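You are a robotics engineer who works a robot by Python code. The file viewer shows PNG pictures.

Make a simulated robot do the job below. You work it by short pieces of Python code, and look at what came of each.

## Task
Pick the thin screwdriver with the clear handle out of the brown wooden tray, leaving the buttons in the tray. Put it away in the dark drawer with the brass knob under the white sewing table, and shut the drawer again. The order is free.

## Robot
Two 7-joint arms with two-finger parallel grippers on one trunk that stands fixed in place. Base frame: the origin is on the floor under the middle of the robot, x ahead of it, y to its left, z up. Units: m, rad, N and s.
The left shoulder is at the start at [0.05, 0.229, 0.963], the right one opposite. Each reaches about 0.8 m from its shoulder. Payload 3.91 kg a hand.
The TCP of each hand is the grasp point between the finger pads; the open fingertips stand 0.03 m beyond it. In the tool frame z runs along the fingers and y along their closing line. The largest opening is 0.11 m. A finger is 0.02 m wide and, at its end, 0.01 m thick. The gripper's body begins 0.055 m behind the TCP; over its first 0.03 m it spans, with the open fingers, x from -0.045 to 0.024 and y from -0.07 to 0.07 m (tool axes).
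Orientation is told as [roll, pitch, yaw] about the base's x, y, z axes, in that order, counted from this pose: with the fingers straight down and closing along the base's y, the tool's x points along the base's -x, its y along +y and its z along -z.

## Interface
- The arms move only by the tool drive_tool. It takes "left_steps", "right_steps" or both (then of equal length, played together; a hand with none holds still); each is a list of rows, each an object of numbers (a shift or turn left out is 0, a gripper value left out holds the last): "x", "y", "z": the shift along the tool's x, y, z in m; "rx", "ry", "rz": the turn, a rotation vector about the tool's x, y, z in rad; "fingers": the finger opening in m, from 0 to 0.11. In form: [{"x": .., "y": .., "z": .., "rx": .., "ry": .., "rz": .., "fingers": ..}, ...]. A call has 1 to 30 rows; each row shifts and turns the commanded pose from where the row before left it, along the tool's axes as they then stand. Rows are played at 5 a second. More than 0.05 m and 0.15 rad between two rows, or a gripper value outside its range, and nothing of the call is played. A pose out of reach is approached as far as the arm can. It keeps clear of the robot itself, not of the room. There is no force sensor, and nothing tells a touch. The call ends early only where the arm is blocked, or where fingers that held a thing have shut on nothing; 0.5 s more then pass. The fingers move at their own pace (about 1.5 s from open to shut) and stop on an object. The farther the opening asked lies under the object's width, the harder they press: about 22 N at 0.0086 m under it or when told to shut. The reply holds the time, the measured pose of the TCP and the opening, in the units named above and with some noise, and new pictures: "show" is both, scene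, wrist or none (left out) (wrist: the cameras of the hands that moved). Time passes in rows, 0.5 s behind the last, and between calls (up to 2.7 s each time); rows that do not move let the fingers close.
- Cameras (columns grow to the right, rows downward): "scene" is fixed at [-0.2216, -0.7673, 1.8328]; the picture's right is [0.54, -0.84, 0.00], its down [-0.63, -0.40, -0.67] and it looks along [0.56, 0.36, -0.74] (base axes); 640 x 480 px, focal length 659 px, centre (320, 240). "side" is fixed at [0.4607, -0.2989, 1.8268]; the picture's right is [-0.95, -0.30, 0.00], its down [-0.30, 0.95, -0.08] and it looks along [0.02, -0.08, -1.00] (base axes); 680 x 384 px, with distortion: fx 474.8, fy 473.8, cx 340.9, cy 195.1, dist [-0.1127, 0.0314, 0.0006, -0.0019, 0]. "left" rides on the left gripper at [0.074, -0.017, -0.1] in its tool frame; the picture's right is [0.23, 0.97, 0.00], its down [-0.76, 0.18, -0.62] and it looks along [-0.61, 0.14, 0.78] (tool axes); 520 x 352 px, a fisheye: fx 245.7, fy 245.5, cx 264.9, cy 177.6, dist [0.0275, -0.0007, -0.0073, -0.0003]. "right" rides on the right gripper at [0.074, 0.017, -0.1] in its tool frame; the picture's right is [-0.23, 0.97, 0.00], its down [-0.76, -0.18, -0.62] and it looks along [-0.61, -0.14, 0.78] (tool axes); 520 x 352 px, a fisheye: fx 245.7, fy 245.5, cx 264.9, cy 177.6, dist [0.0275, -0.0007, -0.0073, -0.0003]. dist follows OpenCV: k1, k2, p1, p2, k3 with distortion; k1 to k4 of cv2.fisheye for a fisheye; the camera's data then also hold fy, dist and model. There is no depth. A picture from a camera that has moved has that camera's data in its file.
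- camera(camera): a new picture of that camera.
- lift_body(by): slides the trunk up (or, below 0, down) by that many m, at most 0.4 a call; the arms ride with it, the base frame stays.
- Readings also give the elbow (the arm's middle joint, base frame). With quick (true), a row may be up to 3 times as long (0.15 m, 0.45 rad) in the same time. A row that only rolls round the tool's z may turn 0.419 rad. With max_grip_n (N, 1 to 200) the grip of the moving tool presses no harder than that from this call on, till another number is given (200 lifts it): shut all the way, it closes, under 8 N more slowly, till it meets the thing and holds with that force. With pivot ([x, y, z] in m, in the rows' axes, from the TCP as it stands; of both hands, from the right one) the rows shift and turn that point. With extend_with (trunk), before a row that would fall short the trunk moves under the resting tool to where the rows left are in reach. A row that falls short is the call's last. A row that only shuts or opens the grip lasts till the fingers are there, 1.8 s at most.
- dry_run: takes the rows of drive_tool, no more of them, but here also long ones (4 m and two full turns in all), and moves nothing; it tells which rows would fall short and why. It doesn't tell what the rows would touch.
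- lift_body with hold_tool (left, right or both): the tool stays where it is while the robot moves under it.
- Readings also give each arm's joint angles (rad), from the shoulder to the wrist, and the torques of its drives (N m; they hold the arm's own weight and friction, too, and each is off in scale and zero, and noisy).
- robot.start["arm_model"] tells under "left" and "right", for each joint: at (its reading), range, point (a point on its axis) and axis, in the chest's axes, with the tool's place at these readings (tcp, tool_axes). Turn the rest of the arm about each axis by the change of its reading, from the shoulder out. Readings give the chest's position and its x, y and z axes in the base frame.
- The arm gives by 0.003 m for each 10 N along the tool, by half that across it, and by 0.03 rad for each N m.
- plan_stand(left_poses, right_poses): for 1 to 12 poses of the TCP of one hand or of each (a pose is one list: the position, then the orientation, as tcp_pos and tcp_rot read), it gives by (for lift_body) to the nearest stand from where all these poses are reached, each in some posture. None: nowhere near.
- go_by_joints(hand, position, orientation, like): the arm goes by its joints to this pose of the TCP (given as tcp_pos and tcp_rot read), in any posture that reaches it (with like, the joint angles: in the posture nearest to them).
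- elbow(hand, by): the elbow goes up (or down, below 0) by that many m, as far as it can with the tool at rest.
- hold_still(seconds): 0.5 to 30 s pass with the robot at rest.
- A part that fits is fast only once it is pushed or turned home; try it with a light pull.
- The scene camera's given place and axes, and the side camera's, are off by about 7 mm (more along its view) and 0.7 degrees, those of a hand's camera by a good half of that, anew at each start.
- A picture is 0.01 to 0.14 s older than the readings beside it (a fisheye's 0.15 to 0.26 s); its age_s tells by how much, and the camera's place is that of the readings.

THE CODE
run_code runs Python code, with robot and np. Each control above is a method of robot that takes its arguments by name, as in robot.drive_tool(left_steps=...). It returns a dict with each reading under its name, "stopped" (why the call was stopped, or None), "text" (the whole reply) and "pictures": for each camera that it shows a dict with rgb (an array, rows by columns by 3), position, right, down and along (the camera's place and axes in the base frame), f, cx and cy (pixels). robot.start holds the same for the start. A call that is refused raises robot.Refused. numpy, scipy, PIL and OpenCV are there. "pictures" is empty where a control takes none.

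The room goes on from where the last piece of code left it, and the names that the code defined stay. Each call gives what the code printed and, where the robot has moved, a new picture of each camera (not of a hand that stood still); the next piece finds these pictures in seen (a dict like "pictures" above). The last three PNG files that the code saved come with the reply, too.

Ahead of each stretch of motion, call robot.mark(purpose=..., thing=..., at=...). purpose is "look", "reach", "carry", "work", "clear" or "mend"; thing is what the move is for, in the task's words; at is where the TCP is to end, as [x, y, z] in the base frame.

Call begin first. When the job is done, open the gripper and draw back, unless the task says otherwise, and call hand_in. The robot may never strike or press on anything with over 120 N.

Request:
begin()

```text
The code runs in /workdir/runs/start0.
t: 0.0
left_tcp_pos: [0.4787, -0.0385, 1.0112]
left_tcp_rot: [0.001, 0.001, 0.003]
left_opening: 0.1102
left_joint angles: [1.911, -0.058, -1.244, 0.958, 1.693, -2.011, 1.1]
left_joint torques: [20.29, 2.28, 3.07, -0.44, -0.01, 0.03, -0.04]
left_elbow: [0.3401, 0.1907, 1.0742]
right_tcp_pos: [0.2941, -0.3802, 1.0759]
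right_tcp_rot: [0.0, 0.0, 0.001]
right_opening: 0.1099
right_joint angles: [0.223, 2.264, 0.286, 1.768, 2.382, -1.868, 0.351]
right_joint torques: [4.3, 8.69, 4.27, -4.38, 0.08, 0.01, -0.04]
right_elbow: [0.0247, -0.4635, 1.1672]
trunk travel left (down, up): [-0.183, 0.32]
chest position: [-0.0009, -0.0, 0.9634]
chest axes: [[1.0, -0.0002, 0.0], [0.0002, 1.0, 0.0], [0.0, 0.0, 1.0]]
at 0 s; pictures: scene, right, left, side
```

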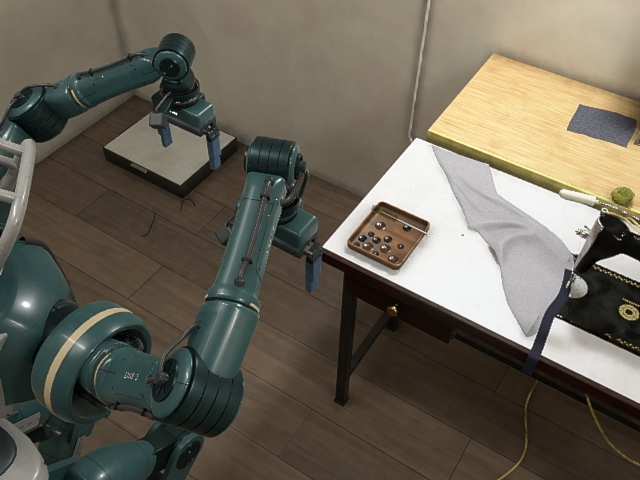

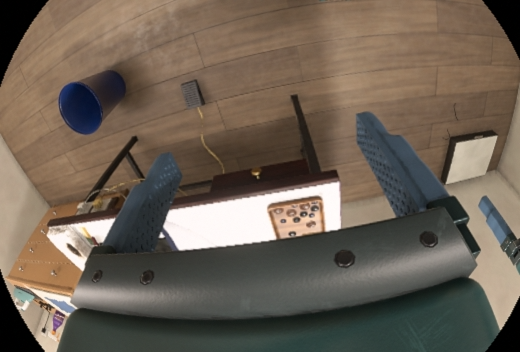

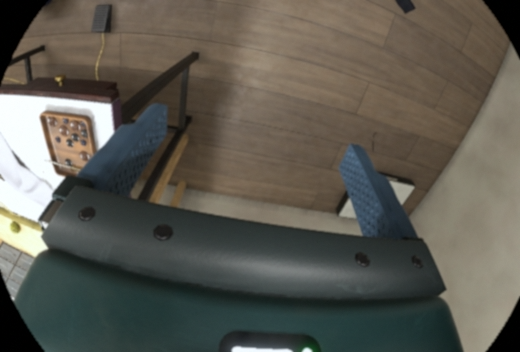

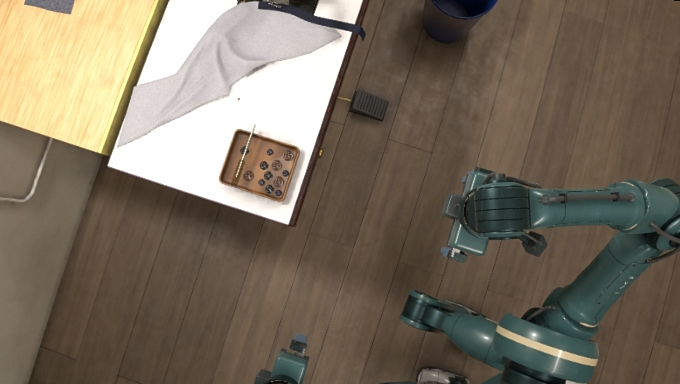

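```python
import cv2, json
from PIL import Image
S=robot.start
print(S.keys())
for k,v in S['pictures'].items():
    print(k,{a:(b if a!='rgb' else b.shape) for a,b in v.items()})
print(S['arm_model'])
def crop(p,box,s,name):
    im=Image.fromarray(np.asarray(p['rgb']).astype(np.uint8)).crop(box)
    im=im.resize((im.width*s,im.height*s),Image.BICUBIC); im.save(name)
P=S['pictures']
crop(P['scene'],(310,170,490,350),5,'a.png')
crop(P['side'],(200,100,360,240),6,'b.png')
crop(P['right'],(180,130,360,260),5,'c.png')
```

```text
dict_keys(['stopped', 'text', 't', 'left_tcp_pos', 'left_tcp_rot', 'left_opening', 'left_joint angles', 'left_joint torques', 'left_elbow', 'right_tcp_pos', 'right_tcp_rot', 'right_opening', 'right_joint angles', 'right_joint torques', 'right_elbow', 'trunk travel left (down, up)', 'chest position', 'chest axes', 'pictures', 'arm_model'])
scene {'position': array([-0.2216, -0.7673,  1.8328]), 'right': array([ 0.5377, -0.8432,  0.    ]), 'down': array([-0.6278, -0.4003, -0.6676]), 'along': array([ 0.5629,  0.3589, -0.7445]), 'f': 659.4, 'cx': 320.0, 'cy': 240.0, 'age_s': 0.093, 'rgb': (480, 640, 3)}
right {'position': array([ 0.2206, -0.3635,  1.1764]), 'right': array([2.267e-01, 9.740e-01, 4.000e-04]), 'down': array([ 0.7613, -0.1774,  0.6237]), 'along': array([ 0.6075, -0.141 , -0.7816]), 'f': 245.7, 'cx': 264.9, 'cy': 177.6, 'fy': 245.5, 'dist': array([ 0.0275, -0.0007, -0.0073, -0.0003]), 'model': 'fisheye', 'age_s': 0.227, 'rgb': (352, 520, 3)}
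left {'position': array([ 0.4056, -0.0564,  1.1131]), 'right': array([-2.285e-01,  9.736e-01,  7.000e-04]), 'down': array([0.7618, 0.1782, 0.6228]), 'along': array([ 0.6063,  0.1429, -0.7824]), 'f': 245.7, 'cx': 264.9, 'cy': 177.6, 'fy': 245.5, 'dist': array([ 0.0275, -0.0007, -0.0073, -0.0003]), 'model': 'fisheye', 'age_s': 0.227, 'rgb': (352, 520, 3)}
side {'position': array([ 0.4607, -0.2989,  1.8268]), 'right': array([-0.9541, -0.2994,  0.    ]), 'down': array([-0.2984,  0.9511, -0.0801]), 'along': array([ 0.024 , -0.0764, -0.9968]), 'f': 474.8, 'cx': 340.9, 'cy': 195.1, 'fy': 473.8, 'dist': array([-0.1127,  0.0314,  0.0006, -0.0019,  0.    ]), 'model': 'radial', 'age_s': 0.084, 'rgb': (384, 680, 3)}
{'left': {'at': [1.91201, -0.05672, -1.24372, 0.95836, 1.69227, -2.0101, 1.10026], 'range': [[-1.15192, 2.96706], [-0.40143, 2.56563], [-2.56563, 2.56563], [0.03491, 2.51327], [-2.86234, 2.86234], [-2.00713, 2.00713], [-3.00197, 3.00197]], 'point': [[0.05, 0.1646, 0.0], [0.05, 0.229, 0.0], [0.1375, 0.2237, 0.0311], [0.3385, 0.1925, 0.1092], [0.3952, 0.125, 0.1522], [0.4792, -0.0394, 0.2389], [0.4792, -0.0394, 0.1839]], 'axis': [[0.0, -1.0, 0.0], [-0.3346, 0.0, 0.9424], [-0.9409, 0.0568, -0.334], [0.2996, -0.3207, -0.8985], [-0.4115, 0.8063, -0.425], [-0.8907, -0.4545, 0.0001], [0.0003, -0.0002, 1.0]], 'slides': [False, False, False, False, False, False, False], 'tcp': [0.4791, -0.0394, 0.0489], 'tool_axes': [[-1.0, -0.0013, 0.0003], [-0.0013, 1.0, 0.0002], [-0.0003, 0.0002, -1.0]]}, 'right': {'at': [0.2234, 2.26334, 0.28588, 1.76854, 2.3829, -1.86837, 0.35029], 'range': [[-1.15192, 2.96706], [-0.40143, 2.56563], [-2.56563, 2.56563], [0.03491, 2.51327], [-2.86234, 2.86234], [-2.00713, 2.00713], [-3.00197, 3.00197]], 'point': [[0.05, -0.1646, 0.0], [0.05, -0.229, 0.0], [0.0368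, -0.3006, 0.0579], [0.0239, -0.464, 0.2015], [0.1108, -0.4469, 0.2436], [0.294, -0.38, 0.3035], [0.294, -0.38, 0.2485]], 'axis': [[0.0, -1.0, 0.0], [-0.9751, 0.0, -0.2216], [-0.1415, -0.7696, 0.6226], [-0.4386, 0.6126, 0.6575], [0.898, 0.3277, 0.2936], [0.3428, -0.9394, 0.0001], [0.0005, 0.0, -1.0]], 'slides': [False, False, False, False, False, False, False], 'tcp': [0.2941, -0.38, 0.1135], 'tool_axes': [[-1.0, 0.0004, -0.0005], [0.0004, 1.0, 0.0], [0.0005, 0.0, -1.0]]}}
at 0 s; pictures: a.png, b.png, c.png
```

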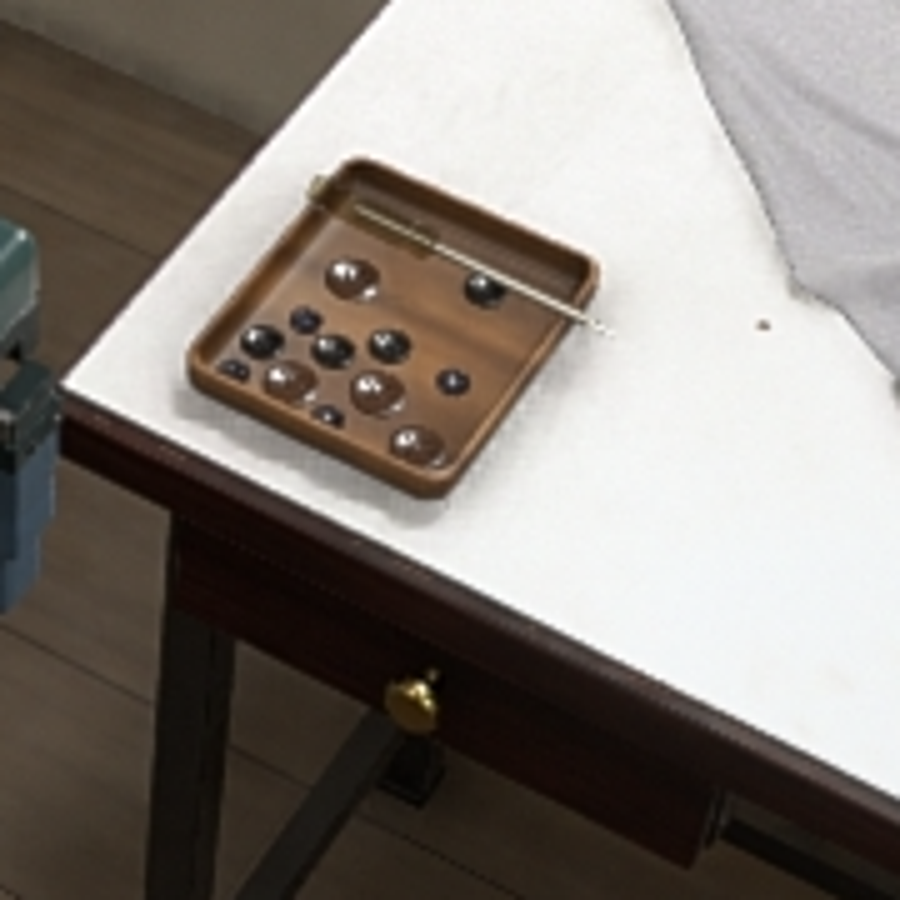

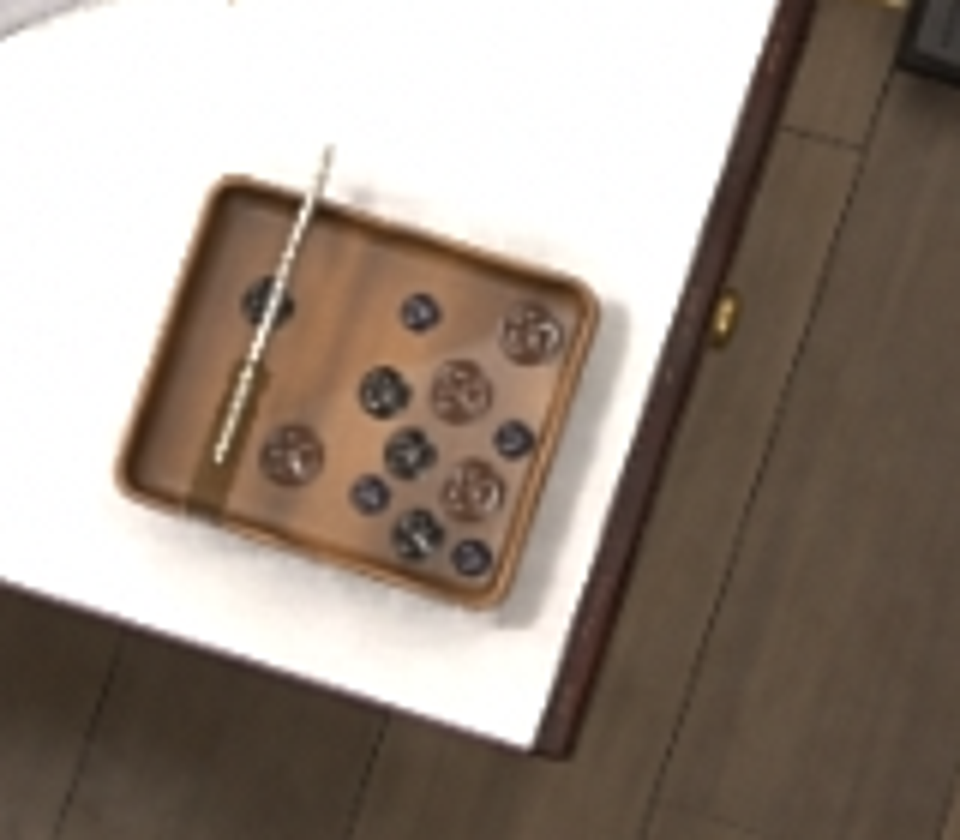

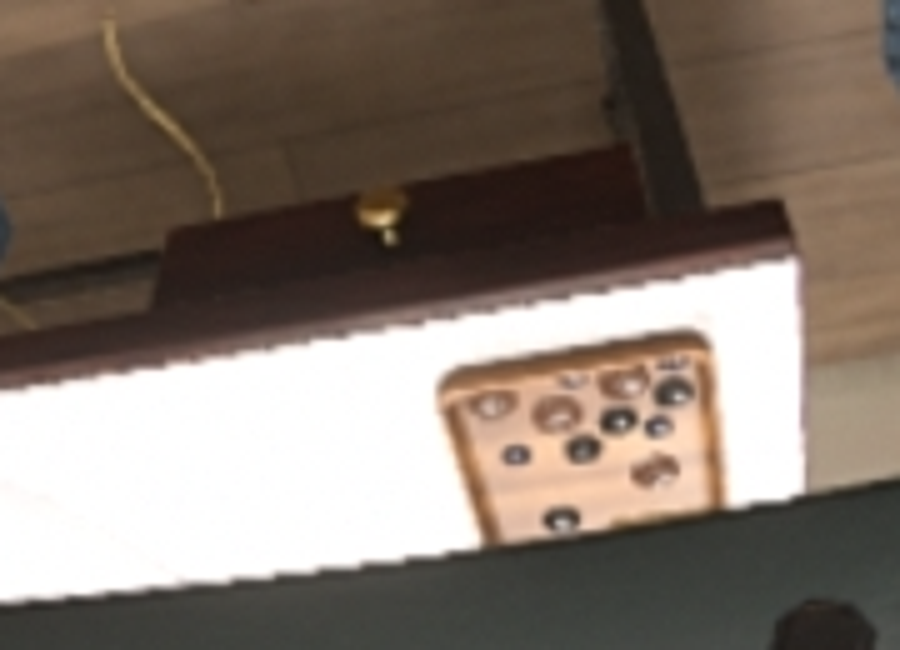

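```python
from scipy.spatial.transform import Rotation as Rot, Slerp
from scipy.optimize import least_squares
np.set_printoptions(precision=4,suppress=True)
def Kof(p): return np.array([[p['f'],0,p['cx']],[0,p.get('fy',p['f']),p['cy']],[0,0,1.]])
def Rc(p):
    M=np.array([p['right'],p['down'],p['along']]).T
    u,s,vt=np.linalg.svd(M); return u@vt
def ray(p,uv):
    pt=np.array(uv,float).reshape(1,1,2); K=Kof(p)
    if p.get('model')=='fisheye': n=cv2.fisheye.undistortPoints(pt,K,np.array(p['dist']))[0,0]
    elif 'dist' in p: n=cv2.undistortPoints(pt,K,np.array(p['dist']))[0,0]
    else: n=np.array([(uv[0]-p['cx'])/p['f'],(uv[1]-p['cy'])/p['f']])
    d=Rc(p)@np.array([n[0],n[1],1]); return np.array(p['position']),d/np.linalg.norm(d)
def proj(p,X):
    X=np.atleast_2d(X); c=(X-p['position'])@Rc(p); K=Kof(p)
    if p.get('model')=='fisheye': return cv2.fisheye.projectPoints(c.reshape(-1,1,3),np.zeros(3),np.zeros(3),K,np.array(p['dist']))[0].reshape(-1,2)
    return cv2.projectPoints(c.reshape(-1,1,3),np.zeros(3),np.zeros(3),K,np.array(p.get('dist',np.zeros(5))))[0].reshape(-1,2)
def tri(obs):
    A=np.zeros((3,3));b=np.zeros(3);rs=[ray(p,uv) for p,uv in obs]
    for o,d in rs:
        M=np.eye(3)-np.outer(d,d);A+=M;b+=M@o
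    X=np.linalg.solve(A,b)
    return X,np.array([np.linalg.norm(np.cross(X-o,d)) for o,d in rs])
def onp(p,uv,v,ax=2):
    o,d=ray(p,uv); return o+d*(v-o[ax])/d[ax]
A=lambda u,v:(P['scene'],(310+u/5-.5,170+v/5-.5))
B=lambda u,v:(P['side'],(200+u/6-.5,100+v/6-.5))
C=lambda u,v:(P['right'],(180+u/5-.5,130+v/5-.5))
pts={'knob':[A(411,705),B(724,318),C(381,207)],
'corner':[A(60,384),B(532,748),C(797,258)],
'btn lone':[A(485,288),B(268,303),C(561,519)],
'btn brown':[A(352,279),B(291,455),C(655,470)],
'btn small':[A(453,381),B(420,312),C(515,455)],
'btn br2':[A(377,392),B(461,391),C(557,413)],
'tip':[A(612,333),B(331,147)],
'hend':[A(314,187),B(203,522)],
'shaftend':[A(356,207),B(219,463)],
'hfront':[A(438,248),B(252,364)],
'tray nl':[A(188,365),B(497,606),C(708,343)],
'tray nr':[A(438,487),B(598,290),C(440,388)],
'tray fl':[A(352,155),B(115,488)],
'tray fr':[A(600,262),B(220,175)],
'far corner':[(P['scene'],(416,138)),(P['side'],(108,165))]}
for k,o in pts.items(): print(k,*tri(o))
crop(P['left'],(0,60,160,200),6,'a.png')
def cropg(p,box,s,name,g=0.5):
    im=Image.fromarray((255*(np.asarray(p['rgb'])/255.)**g).astype(np.uint8)).crop(box)
    im=im.resize((im.width*s,im.height*s),Image.BICUBIC); im.save(name)
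cropg(P['scene'],(310,230,490,370),5,'b.png')
cropg(P['right'],(180,130,360,260),5,'c.png')
```

```text
knob [ 0.5595 -0.4629  0.7012] [0.0131 0.0084 0.0051]
corner [ 0.5722 -0.2784  0.7777] [0.0118 0.0071 0.0049]
btn lone [ 0.7154 -0.406   0.7837] [0.0112 0.008  0.0036]
btn brown [ 0.6894 -0.3546  0.783 ] [0.0115 0.0078 0.004 ]
btn small [ 0.66   -0.4197  0.7839] [0.0115 0.0079 0.004 ]
btn br2 [ 0.6365 -0.3958  0.7836] [0.0112 0.0079 0.0036]
tip [ 0.7115 -0.466   0.79  ] [0.0085 0.0085]
hend [ 0.7106 -0.3191  0.7987] [0.0079 0.0079]
shaftend [ 0.7116 -0.3407  0.7975] [0.0087 0.0087]
hfront [ 0.7134 -0.3801  0.7919] [0.0079 0.0079]
tray nl [ 0.5988 -0.3239  0.7927] [0.0104 0.007  0.0036]
tray nr [ 0.5985 -0.4445  0.7921] [0.0115 0.0088 0.0031]
tray fl [ 0.7472 -0.3203  0.7893] [0.0094 0.0094]
tray fr [ 0.7474 -0.4433  0.7896] [0.0091 0.0091]
far corner [ 1.012  -0.2788  0.7687] [0.0096 0.0096]
at 0 s; pictures: a.png, b.png, c.png
```

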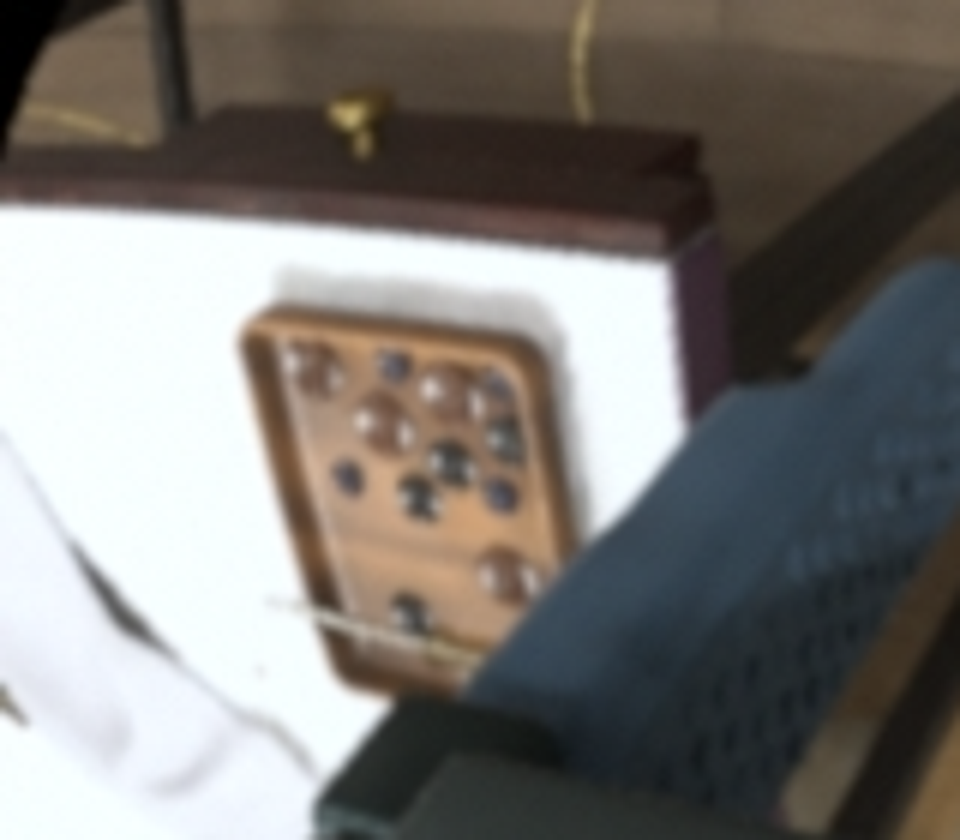

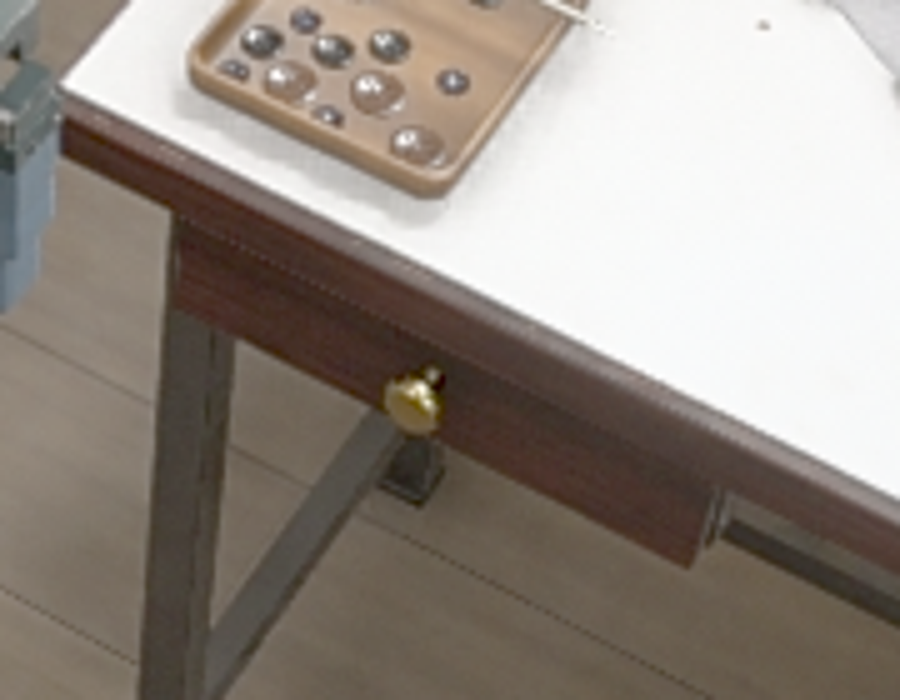

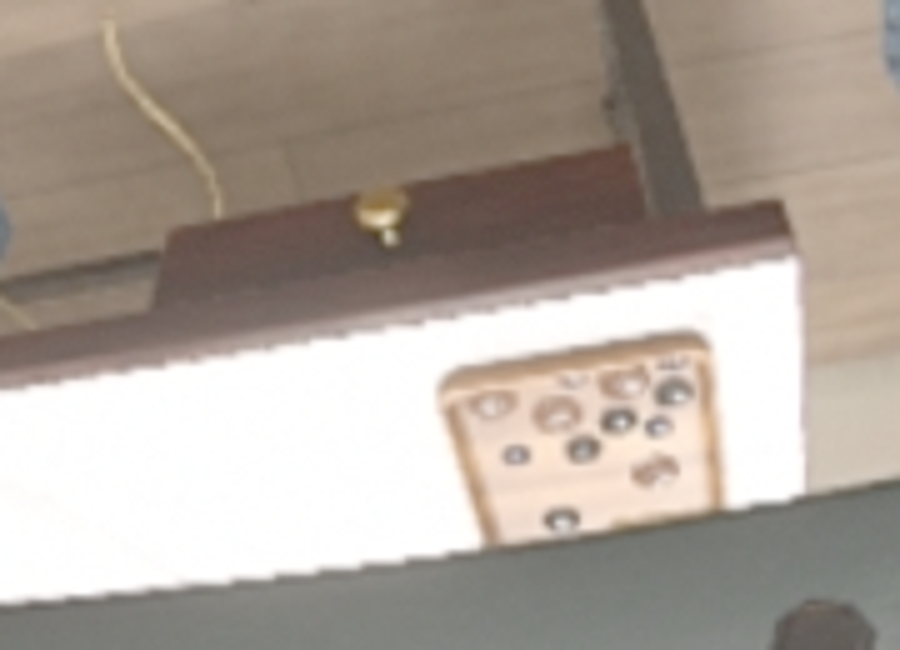

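```python
for k in P: P[k]['name']=k
D=lambda u,v:(P['left'],(0+u/6-.5,60+v/6-.5))
pts['knob'].append(D(358,112)); pts['corner'].append(D(670,261)); pts['btn lone'].append(D(410,616)); pts['btn brown'].append(D(508,576)); pts['btn small'].append(D(347,477)); pts['btn br2'].append(D(383,425)); pts['tip'].append(D(268,600))
OFF={k:np.zeros(6) for k in P}
def adj(p,off=None):
    o=(off or OFF)[p['name']]; R=Rc(p); R2=R@Rot.from_rotvec(o[3:]).as_matrix()
    q=dict(p); q['position']=p['position']+R@o[:3]; q['right'],q['down'],q['along']=R2.T; return q
def BA(pts,known={},verbose=True):
    global OFF
    names=list(pts); cams=['scene','side','left','right']
    x0=np.concatenate([np.zeros(24)]+[known[n][0] if n in known else tri(pts[n])[0] for n in names])
    sig={'scene':[.005,.005,.008]+[.009]*3,'side':[.005,.005,.008]+[.009]*3,'left':[.003]*3+[.005]*3,'right':[.003]*3+[.005]*3}
    def f(x,det=False):
        off={c:x[6*i:6*i+6] for i,c in enumerate(cams)}
        r=[off[c]/np.array(sig[c]) for c in cams]; cache={}; d={}
        for j,n in enumerate(names):
            X=x[24+3*j:27+3*j]; d[n]=[]
            for p,uv in pts[n]:
                if id(p) not in cache: cache[id(p)]=adj(p,off)
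                e=proj(cache[id(p)],X)[0]-uv; r.append(e/0.6); d[n].append(np.linalg.norm(e))
            if n in known: r.append((X-known[n][0])/known[n][1])
        return d if det else np.concatenate(r)
    s=least_squares(f,x0,loss='soft_l1',f_scale=2,x_scale=0.01)
    OFF={c:s.x[6*i:6*i+6] for i,c in enumerate(cams)}
    d=f(s.x,True); out={n:s.x[24+3*j:27+3*j] for j,n in enumerate(names)}
    sd=np.sqrt(np.diag(np.linalg.inv(s.jac.T@s.jac)))
    if verbose:
        print(OFF)
        for j,n in enumerate(names): print(n,out[n],'sd',sd[24+3*j:27+3*j],np.round(d[n],1))
    return out
X=BA(pts)
crop(P['scene'],(140,90,340,310),5,'a.png')
crop(P['side'],(250,150,560,384),4,'b.png')
```

```text
{'scene': array([ 0.0016,  0.    ,  0.001 ,  0.    ,  0.0108, -0.0107]), 'side': array([-0.001 ,  0.0003,  0.0009, -0.0017, -0.0017,  0.0003]), 'left': array([ 0.0003,  0.0018, -0.0015, -0.0007, -0.0013,  0.0018]), 'right': array([-0.0004, -0.0021,  0.0009,  0.0032,  0.0001, -0.0013])}
knob [ 0.5696 -0.4674  0.6879] sd [0.0041 0.0037 0.0059] [0.7 0.1 0.3 1.1]
corner [ 0.5812 -0.2796  0.7649] sd [0.0039 0.003  0.0053] [0.1 0.2 0.3 0.4]
btn lone [ 0.7263 -0.4093  0.7723] sd [0.0048 0.0034 0.0052] [0.1 0.2 0.  0.2]
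btn brown [ 0.6999 -0.3572  0.7714] sd [0.0047 0.0033 0.0052] [0.1 0.2 0.1 0.2]
btn small [ 0.6705 -0.4232  0.7721] sd [0.0044 0.0034 0.0051] [0.2 0.2 0.3 0.2]
btn br2 [ 0.6466 -0.399   0.7721] sd [0.0043 0.0033 0.0051] [0.2 0.1 0.2 0. ]
tip [ 0.7204 -0.4713  0.7858] sd [0.0047 0.0036 0.0051] [0.3 0.4 0.1]
hend [ 0.7191 -0.3237  0.794 ] sd [0.0049 0.0033 0.006 ] [0.5 0.4]
shaftend [ 0.7201 -0.3455  0.7928] sd [0.0049 0.0033 0.0059] [0.1 0.1]
hfront [ 0.722  -0.3851  0.7877] sd [0.0049 0.0034 0.0059] [0.5 0.5]
tray nl [ 0.6081 -0.3261  0.7812] sd [0.0043 0.0031 0.0054] [0.4 0.2 0.4]
tray nr [ 0.6081 -0.4484  0.7807] sd [0.0042 0.0034 0.0052] [0.2 0.6 0.3]
tray fl [ 0.7561 -0.3249  0.7843] sd [0.0052 0.0034 0.0062] [0.2 0.2]
tray fr [ 0.7562 -0.4486  0.7856] sd [0.0052 0.0036 0.0059] [0. 0.]
far corner [ 1.0233 -0.283   0.7635] sd [0.0083 0.004  0.0082] [0.2 0.2]
at 0 s; pictures: a.png, b.png
```

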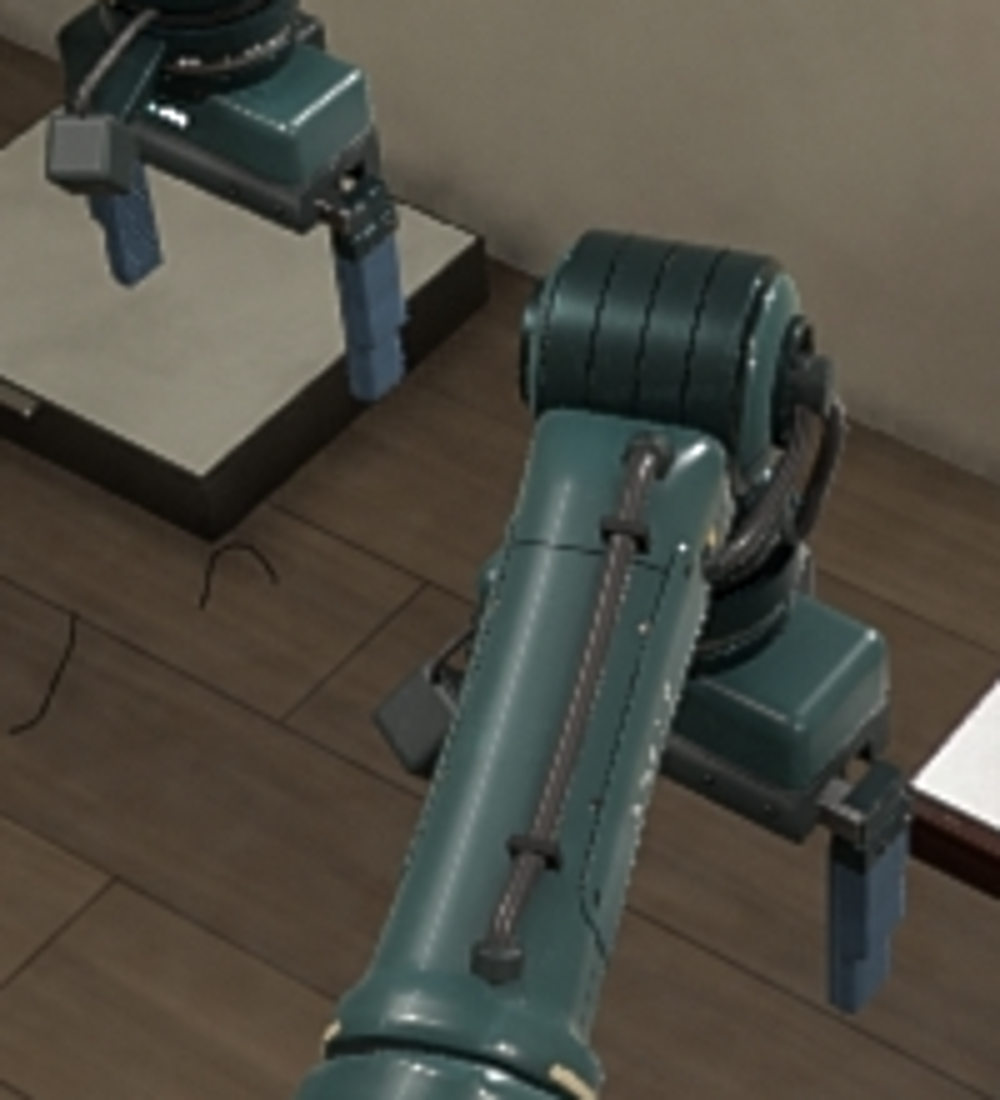

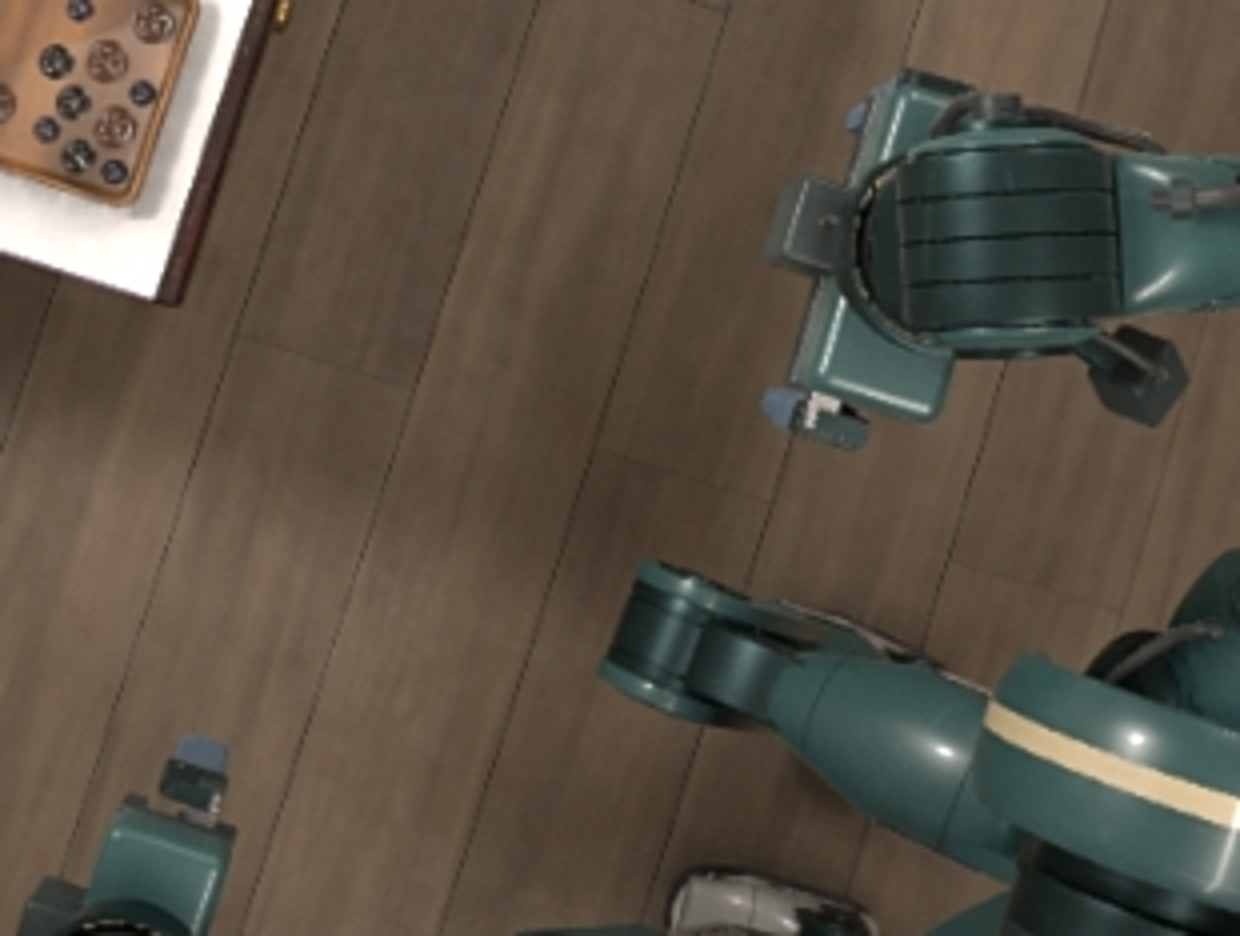

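```python
R0=np.diag([-1.,1,-1])
def Rrpy(r): return Rot.from_euler('xyz',r).as_matrix()@R0
def rpy(R): return Rot.from_matrix(R@R0.T).as_euler('xyz')
def pose(r,h): return np.array(r[h+'_tcp_pos']),Rrpy(r[h+'_tcp_rot'])
def tips(r,h):
    p,R=pose(r,h); o=r[h+'_opening']/2; L=[]
    for s in (1,-1):
        L.append(np.array([p+R@np.array([x,s*(o+t),.03]) for x,t in [(-.01,0),(.01,0),(.01,.01),(-.01,.01),(-.01,0)]]))
    return L
def over(p,box,s,name,lines,g=0.7):
    im=Image.fromarray((255*(np.asarray(p['rgb'])/255.)**g).astype(np.uint8)).crop(box)
    im=np.array(im.resize((im.width*s,im.height*s),Image.BICUBIC)); q=adj(p)
    for l in lines:
        uv=((proj(q,np.atleast_2d(l))+.5-np.array(box[:2]))*s).round().astype(np.int32)
        if len(uv)==1: cv2.drawMarker(im,tuple(int(a) for a in uv[0]),(255,0,0),cv2.MARKER_CROSS,10)
        else: cv2.polylines(im,[uv],False,(255,0,0),1)
    Image.fromarray(im).save(name)
L=tips(S,'left')+tips(S,'right')
over(P['scene'],(140,110,340,310),5,'a.png',L)
over(P['side'],(270,160,500,370),5,'b.png',L)
over(P['right'],(120,80,520,240),3,'c.png',L)
F=lambda u,v:(P['scene'],(310+u/5-.5,230+v/5-.5))
pts['dr bl']=[F(172,308),C(630,143),D(698,135)]
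pts['dr br']=[F(695,570),C(168,231),D(222,106)]
pts['stem']=[F(434,377),C(391,240),D(364,150)]
X=BA(pts)
for uv in [(322,246.3),(489.5,329.5),(639,402)]: print(onp(adj(P['scene']),uv,X['corner'][2]))
for uv in [B(532,748)[1],B(777,0)[1],(362,0)]: print(onp(adj(P['side']),uv,X['corner'][2]))
```

```text
{'scene': array([ 0.0012,  0.0007,  0.0029,  0.0003,  0.0123, -0.0114]), 'side': array([-0.0013,  0.    ,  0.0003, -0.001 , -0.0025,  0.0005]), 'left': array([ 0.0005,  0.002 , -0.001 , -0.0004, -0.0004,  0.0006]), 'right': array([-0.0008, -0.002 ,  0.0003,  0.004 , -0.0004, -0.0005])}
knob [ 0.5711 -0.4684  0.686 ] sd [0.0039 0.0035 0.0055] [0.6 0.1 0.5 1.1]
corner [ 0.5828 -0.2801  0.763 ] sd [0.0037 0.0029 0.0049] [0.3 0.2 0.3 0.4]
btn lone [ 0.7284 -0.4102  0.7705] sd [0.0046 0.0033 0.0049] [0.1 0.2 0.1 0.2]
btn brown [ 0.702  -0.3579  0.7695] sd [0.0045 0.0032 0.0049] [0.1 0.2 0.1 0.2]
btn small [ 0.6723 -0.4241  0.7703] sd [0.0042 0.0033 0.0048] [0.2 0.2 0.3 0.2]
btn br2 [ 0.6484 -0.3998  0.7703] sd [0.0041 0.0032 0.0048] [0.2 0.1 0.3 0.1]
tip [ 0.7224 -0.4721  0.7842] sd [0.0045 0.0035 0.0049] [0.3 0.3 0.2]
hend [ 0.7211 -0.3244  0.7921] sd [0.0047 0.0033 0.0057] [0.5 0.5]
shaftend [ 0.7222 -0.3462  0.791 ] sd [0.0047 0.0033 0.0057] [0.1 0.1]
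hfront [ 0.724  -0.3859  0.7859] sd [0.0047 0.0034 0.0057] [0.5 0.5]
tray nl [ 0.6099 -0.3266  0.7791] sd [0.0041 0.003  0.0051] [0.5 0.2 0.5]
tray nr [ 0.6098 -0.4493  0.7789] sd [0.004  0.0033 0.005 ] [0.2 0.6 0.3]
tray fl [ 0.7583 -0.3256  0.7823] sd [0.005  0.0033 0.0059] [0.2 0.2]
tray fr [ 0.7582 -0.4495  0.784 ] sd [0.005  0.0035 0.0057] [0. 0.]
far corner [ 1.0265 -0.2836  0.7611] sd [0.0079 0.004  0.0079] [0.2 0.2]
dr bl [ 0.5892 -0.3404  0.6427] sd [0.0041 0.0032 0.0061] [0.5 0.3 0.3]
dr br [ 0.5903 -0.5989  0.6423] sd [0.0042 0.0042 0.0059] [0.1 0.1 0.1]
stem [ 0.5891 -0.469   0.686 ] sd [0.004  0.0035 0.0055] [0.3 0.7 0.3]
[ 0.584  -0.2811  0.763 ]
[ 0.5814 -0.6695  0.763 ]
[ 0.583  -0.9571  0.763 ]
[ 0.5829 -0.2805  0.763 ]
[ 0.5817 -0.5806  0.763 ]
[ 0.5808 -0.8371  0.763 ]
at 0 s; pictures: a.png, b.png, c.png
```

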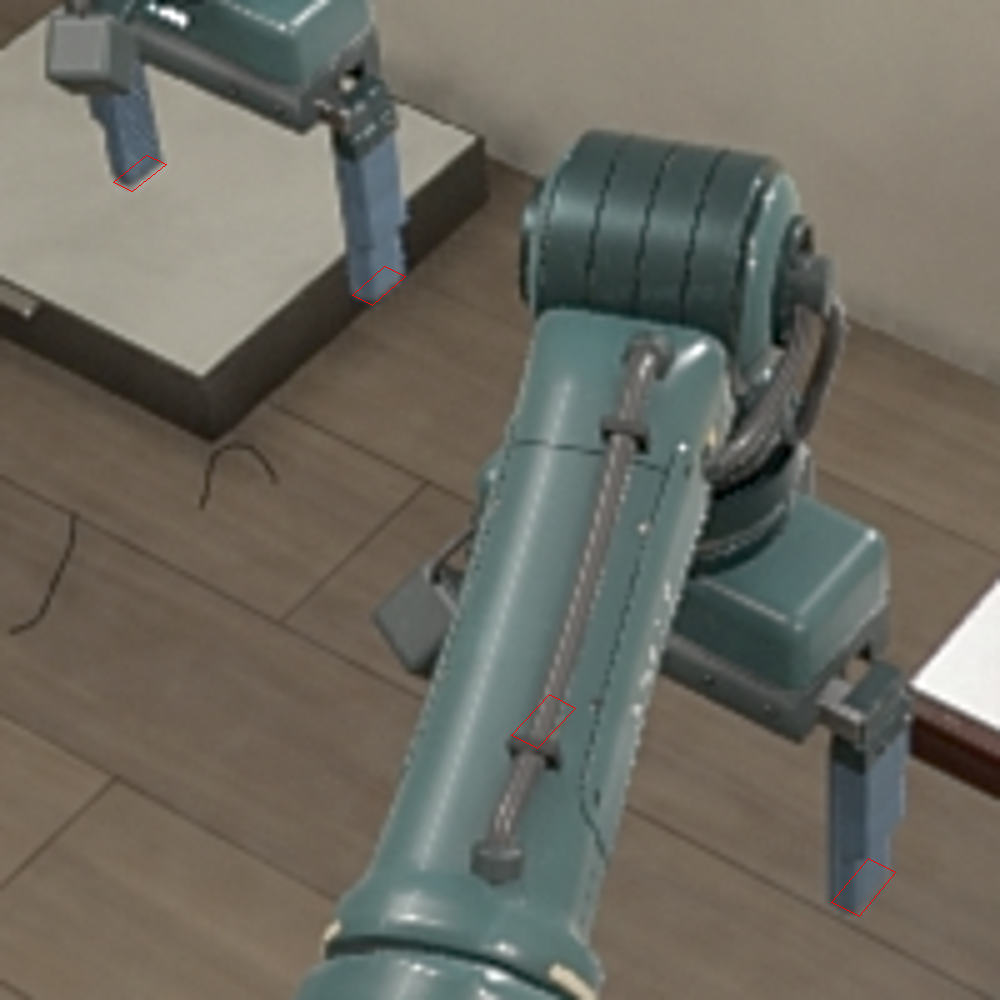

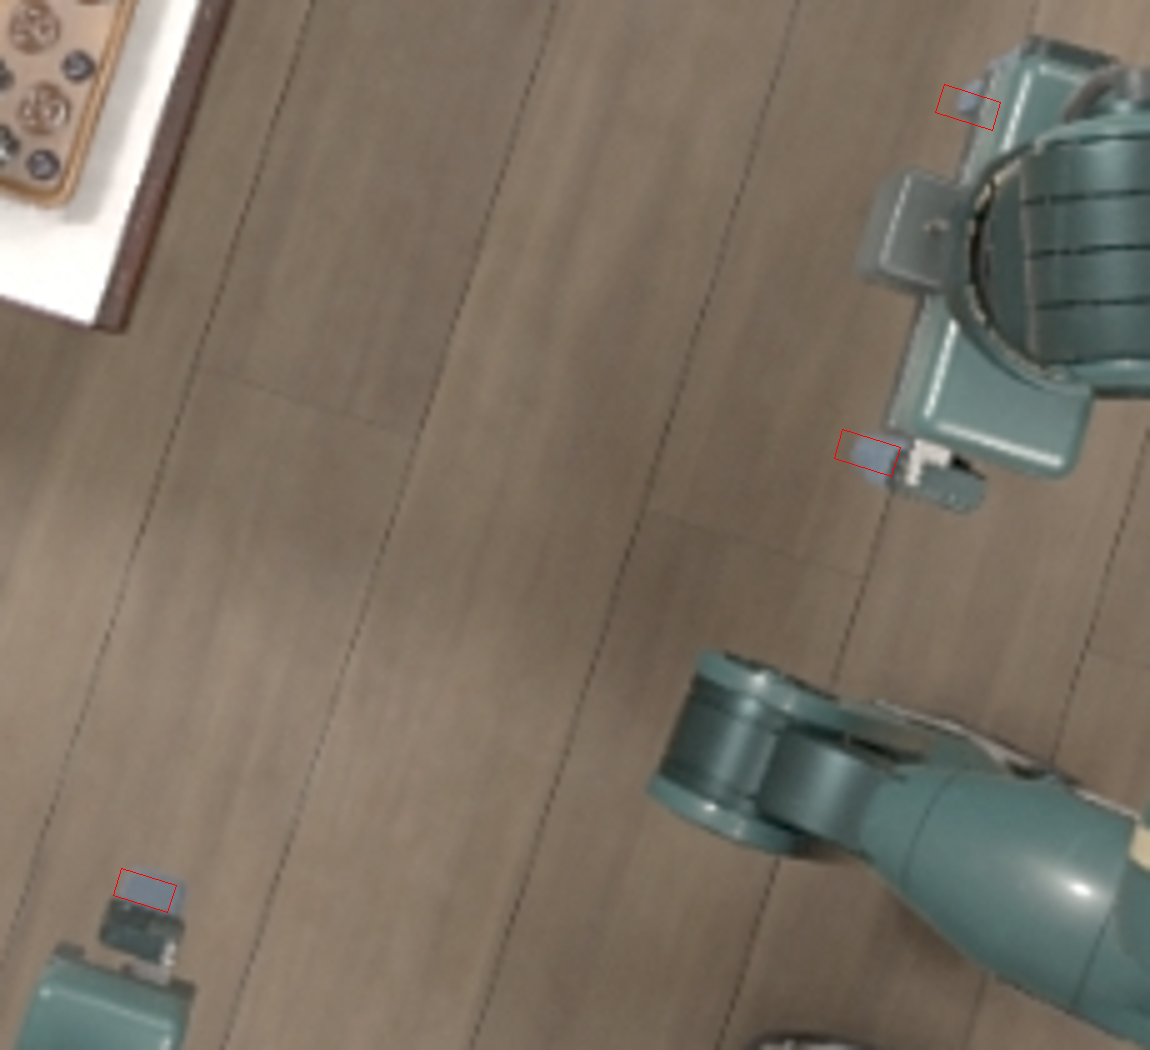

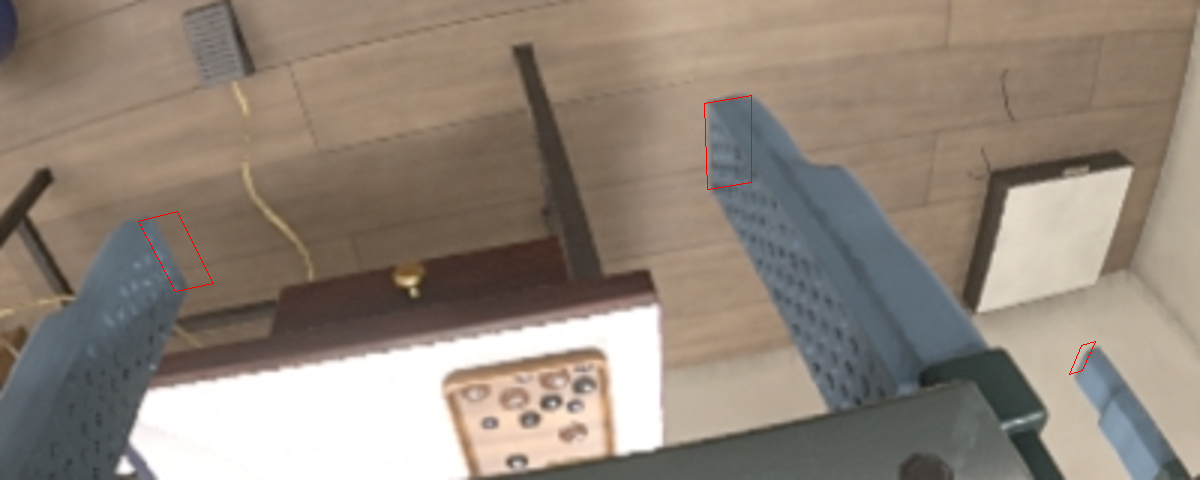

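```python
def Ry(a): return Rot.from_euler('y',a,degrees=True).as_matrix()
def Rz(a): return Rot.from_euler('z',a,degrees=True).as_matrix()
def Rx(a): return Rot.from_euler('x',a,degrees=True).as_matrix()
def row(p0,Ra,p1,Rb,f=None):
    d=Ra.T@(p1-p0); w=Rot.from_matrix(Ra.T@Rb).as_rotvec()
    r=dict(x=float(d[0]),y=float(d[1]),z=float(d[2]),rx=float(w[0]),ry=float(w[1]),rz=float(w[2]))
    if f is not None: r['fingers']=float(f)
    return r
def rows(p,R,W):
    out=[]
    for w in W:
        out.append(row(p,R,np.array(w[0]),w[1],w[2] if len(w)>2 else None)); p,R=np.array(w[0]),w[1]
    return out
M=S['arm_model']['right']
def fk(q):
    R=np.eye(3);t=np.zeros(3);J=[]
    for i in range(7):
        a=np.array(M['axis'][i]);a=a/np.linalg.norm(a);c=np.array(M['point'][i]);J.append(R@c+t)
        Ri=Rot.from_rotvec(a*(q[i]-M['at'][i])).as_matrix()
        t=t+R@(c-Ri@c);R=R@Ri
    return R@np.array(M['tcp'])+t,R@np.array(M['tool_axes']).T,np.array(J)
for e in (0.035,.15,.3,.45,.6,.8):
    q=np.array(M['at']);q[3]=e;J=fk(q)[2];print(e,np.linalg.norm(J[5]-J[1]))
p,R=pose(S,'right')
H=np.array([0.723,-0.368,0.789])
Rk=Ry(-50)@R0; Kn=np.array([.569,-.469,.686]); pk=Kn-Rk[:,2]*.019
for yaw in (90,-90):
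  for th in (20,24,28,32):
    Rg=Ry(-th)@Rz(yaw)@R0; pg=H-Rg[:,2]*.023
    W=[(pk-[.06,0,-.02],Rk),(pk,Rk),(pk-[.16,0,0],Rk),(pk-[.19,0,-.05],Rk),(np.array([.5,-.42,.88]),Rg),(pg-Rg[:,2]*.06,Rg),(pg,Rg)]
    r=robot.dry_run(right_steps=rows(p,R,W))
    print(yaw,th,np.linalg.norm(pg-Rg[:,2]*.19-[.049,-.229,.963]),r['text'])
crop(P['right'],(130,130,210,210),10,'a.png')
crop(P['right'],(330,95,410,175),10,'b.png')
```

```text
0.035 0.6106444163126036
0.15 0.6113195412099782
0.3 0.6091647912810001
0.45 0.6035860204567544
0.6 0.594614620607454
0.8 0.5774653044587305
90 20 0.6175645978718549 right hand would fall short: row 6, 7 (row 6: joint 1, 2 at its end (1 is at the shoulder); short by 0.03 m and 0.0 rad; no clear posture reaches the last pose from here; it does with the tool turned by [0.0, -0.524, 0.0] rad about the base axes; with extend_with the robot looks for a place from which the rows are in reach)
90 24 0.603939156365278 right hand would fall short: row 6, 7 (row 6: joint 1, 2 at its end (1 is at the shoulder); short by 0.013 m and 0.0 rad; another posture of the arm reaches the last pose; with extend_with the robot looks for a place from which the rows are in reach)
90 28 0.5907603910500336 right hand would fall short: row 7 (row 7: joint 1, 2 at its end (1 is at the shoulder); short by 0.051 m and 0.0 rad; another posture of the arm reaches the last pose; with extend_with the robot looks for a place from which the rows are in reach)
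90 32 0.5781251975972042 right hand would fall short: row 7 (row 7: joint 1, 2 at its end (1 is at the shoulder); short by 0.029 m and 0.0 rad; another posture of the arm reaches the last pose; with extend_with the robot looks for a place from which the rows are in reach)
-90 20 0.6175645978718549 right hand would fall short: row 7 (row 7: the arm is stretched; short by 0.015 m and 0.0 rad; no clear posture reaches the last pose from here; it does with the tool turned by [0.0, -0.524, 0.0] rad about the base axes; with extend_with the robot looks for a place from which the rows are in reach)
-90 24 0.603939156365278 every row is in reach
-90 28 0.5907603910500336 every row is in reach
-90 32 0.5781251975972042 every row is in reach
at 0 s; pictures: scene, side, a.png, b.png
```

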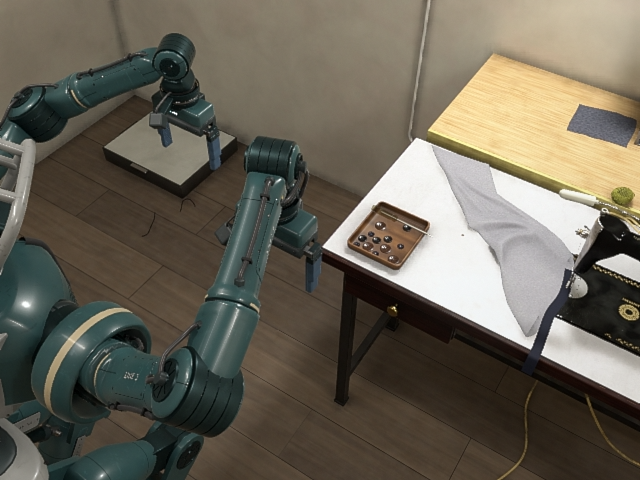

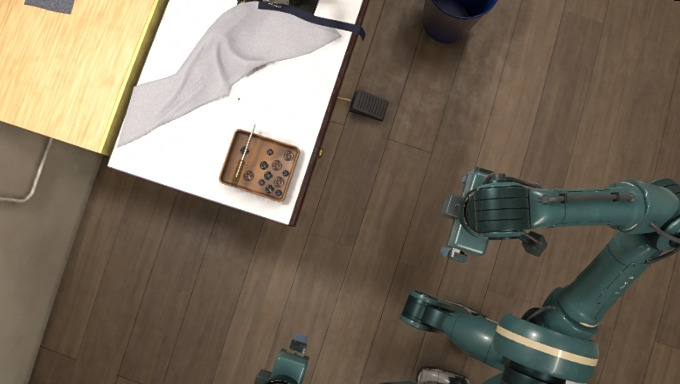

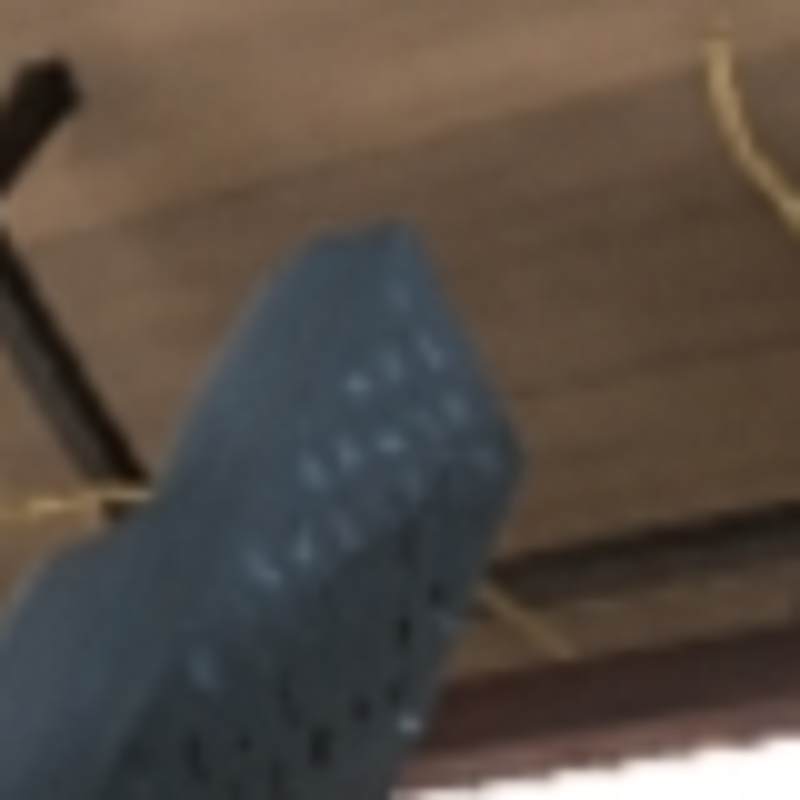

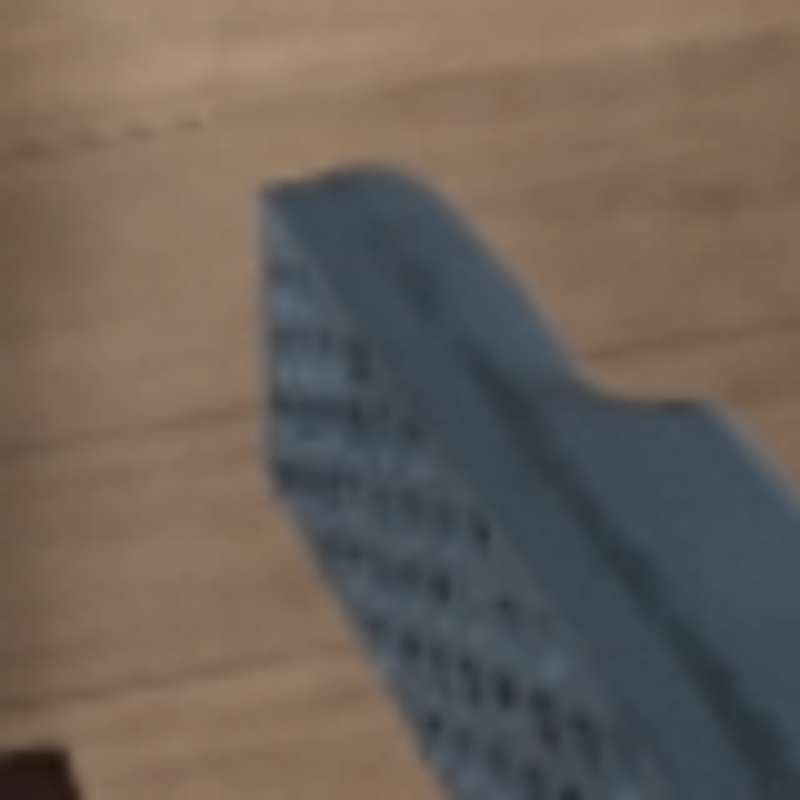

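```python
known={}
pt,Rt=np.array([0.2941,-0.3802,1.0764]),np.array(M['tool_axes']).T
for n,(x,y,uv) in {'f1':(.01,-.055,(170.6,151.3)),'f2':(-.01,-.055,(181.9,175.5)),'f3':(.01,.055,(355.6,113.1)),'f4':(-.01,.055,(356.4,142.5))}.items():
    pts[n]=[(P['right'],uv)]; known[n]=(pt+Rt@np.array([x,y,.03]),.001)
X=BA(pts,known)
L=tips(S,'left')+tips(S,'right')
over(P['left'],(100,80,420,220),3,'a.png',L[:2])
over(P['side'],(270,160,500,370),5,'b.png',L)
over(P['right'],(120,80,520,240),3,'c.png',L)
```

```text
{'scene': array([ 0.0012,  0.0009,  0.0065,  0.0003,  0.012 , -0.0114]), 'side': array([-0.0019,  0.0002,  0.0025, -0.0021, -0.0043, -0.0003]), 'left': array([ 0.0011,  0.0018,  0.0011, -0.0013,  0.0031,  0.0007]), 'right': array([ 0.002 , -0.0031,  0.0072,  0.003 , -0.0006, -0.0001])}
knob [ 0.5735 -0.4665  0.6827] sd [0.0036 0.0024 0.005 ] [0.6 0.1 0.3 1. ]
corner [ 0.5848 -0.2785  0.7598] sd [0.0034 0.002  0.0042] [0.3 0.1 0.3 0.5]
btn lone [ 0.7308 -0.4083  0.7669] sd [0.0043 0.0023 0.0044] [0.2 0.2 0.2 0.2]
btn brown [ 0.7043 -0.3561  0.766 ] sd [0.0042 0.0022 0.0043] [0.1 0.2 0.1 0.2]
btn small [ 0.6746 -0.4222  0.7669] sd [0.004  0.0023 0.0042] [0.2 0.2 0.3 0.1]
btn br2 [ 0.6506 -0.398   0.767 ] sd [0.0038 0.0022 0.0042] [0.2 0.1 0.4 0.1]
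tip [ 0.7248 -0.4703  0.7809] sd [0.0043 0.0025 0.0043] [0.3 0.3 0.2]
hend [ 0.7234 -0.3224  0.7888] sd [0.0045 0.0024 0.0051] [0.5 0.5]
shaftend [ 0.7245 -0.3443  0.7876] sd [0.0045 0.0023 0.0051] [0.1 0.1]
hfront [ 0.7263 -0.384   0.7826] sd [0.0045 0.0024 0.0051] [0.5 0.5]
tray nl [ 0.612  -0.3249  0.7759] sd [0.0038 0.0021 0.0046] [0.5 0.2 0.4]
tray nr [ 0.6121 -0.4474  0.7754] sd [0.0038 0.0022 0.0044] [0.2 0.7 0.4]
tray fl [ 0.7607 -0.3236  0.7789] sd [0.0048 0.0024 0.0053] [0.2 0.2]
tray fr [ 0.7607 -0.4476  0.7806] sd [0.0047 0.0025 0.0052] [0. 0.]
far corner [ 1.0299 -0.2812  0.757 ] sd [0.0077 0.0032 0.0072] [0.2 0.2]
dr bl [ 0.5916 -0.3385  0.6393] sd [0.0038 0.0023 0.0055] [0.6 0.4 0.2]
dr br [ 0.5931 -0.5968  0.6383] sd [0.0039 0.0032 0.0055] [0.1 0.3 0.2]
stem [ 0.5915 -0.467   0.6826] sd [0.0037 0.0025 0.005 ] [0.3 0.8 0.3]
f1 [ 0.2842 -0.4355  1.0467] sd [0.0007 0.0008 0.0009] [0.1]
f2 [ 0.3035 -0.4363  1.0466] sd [0.0008 0.0009 0.0009] [0.3]
f3 [ 0.2843 -0.3247  1.0466] sd [0.0007 0.0008 0.0009] [0.1]
f4 [ 0.3039 -0.3248  1.0464] sd [0.0007 0.0008 0.0009] [0.1]
at 0 s; pictures: a.png, b.png, c.png
```

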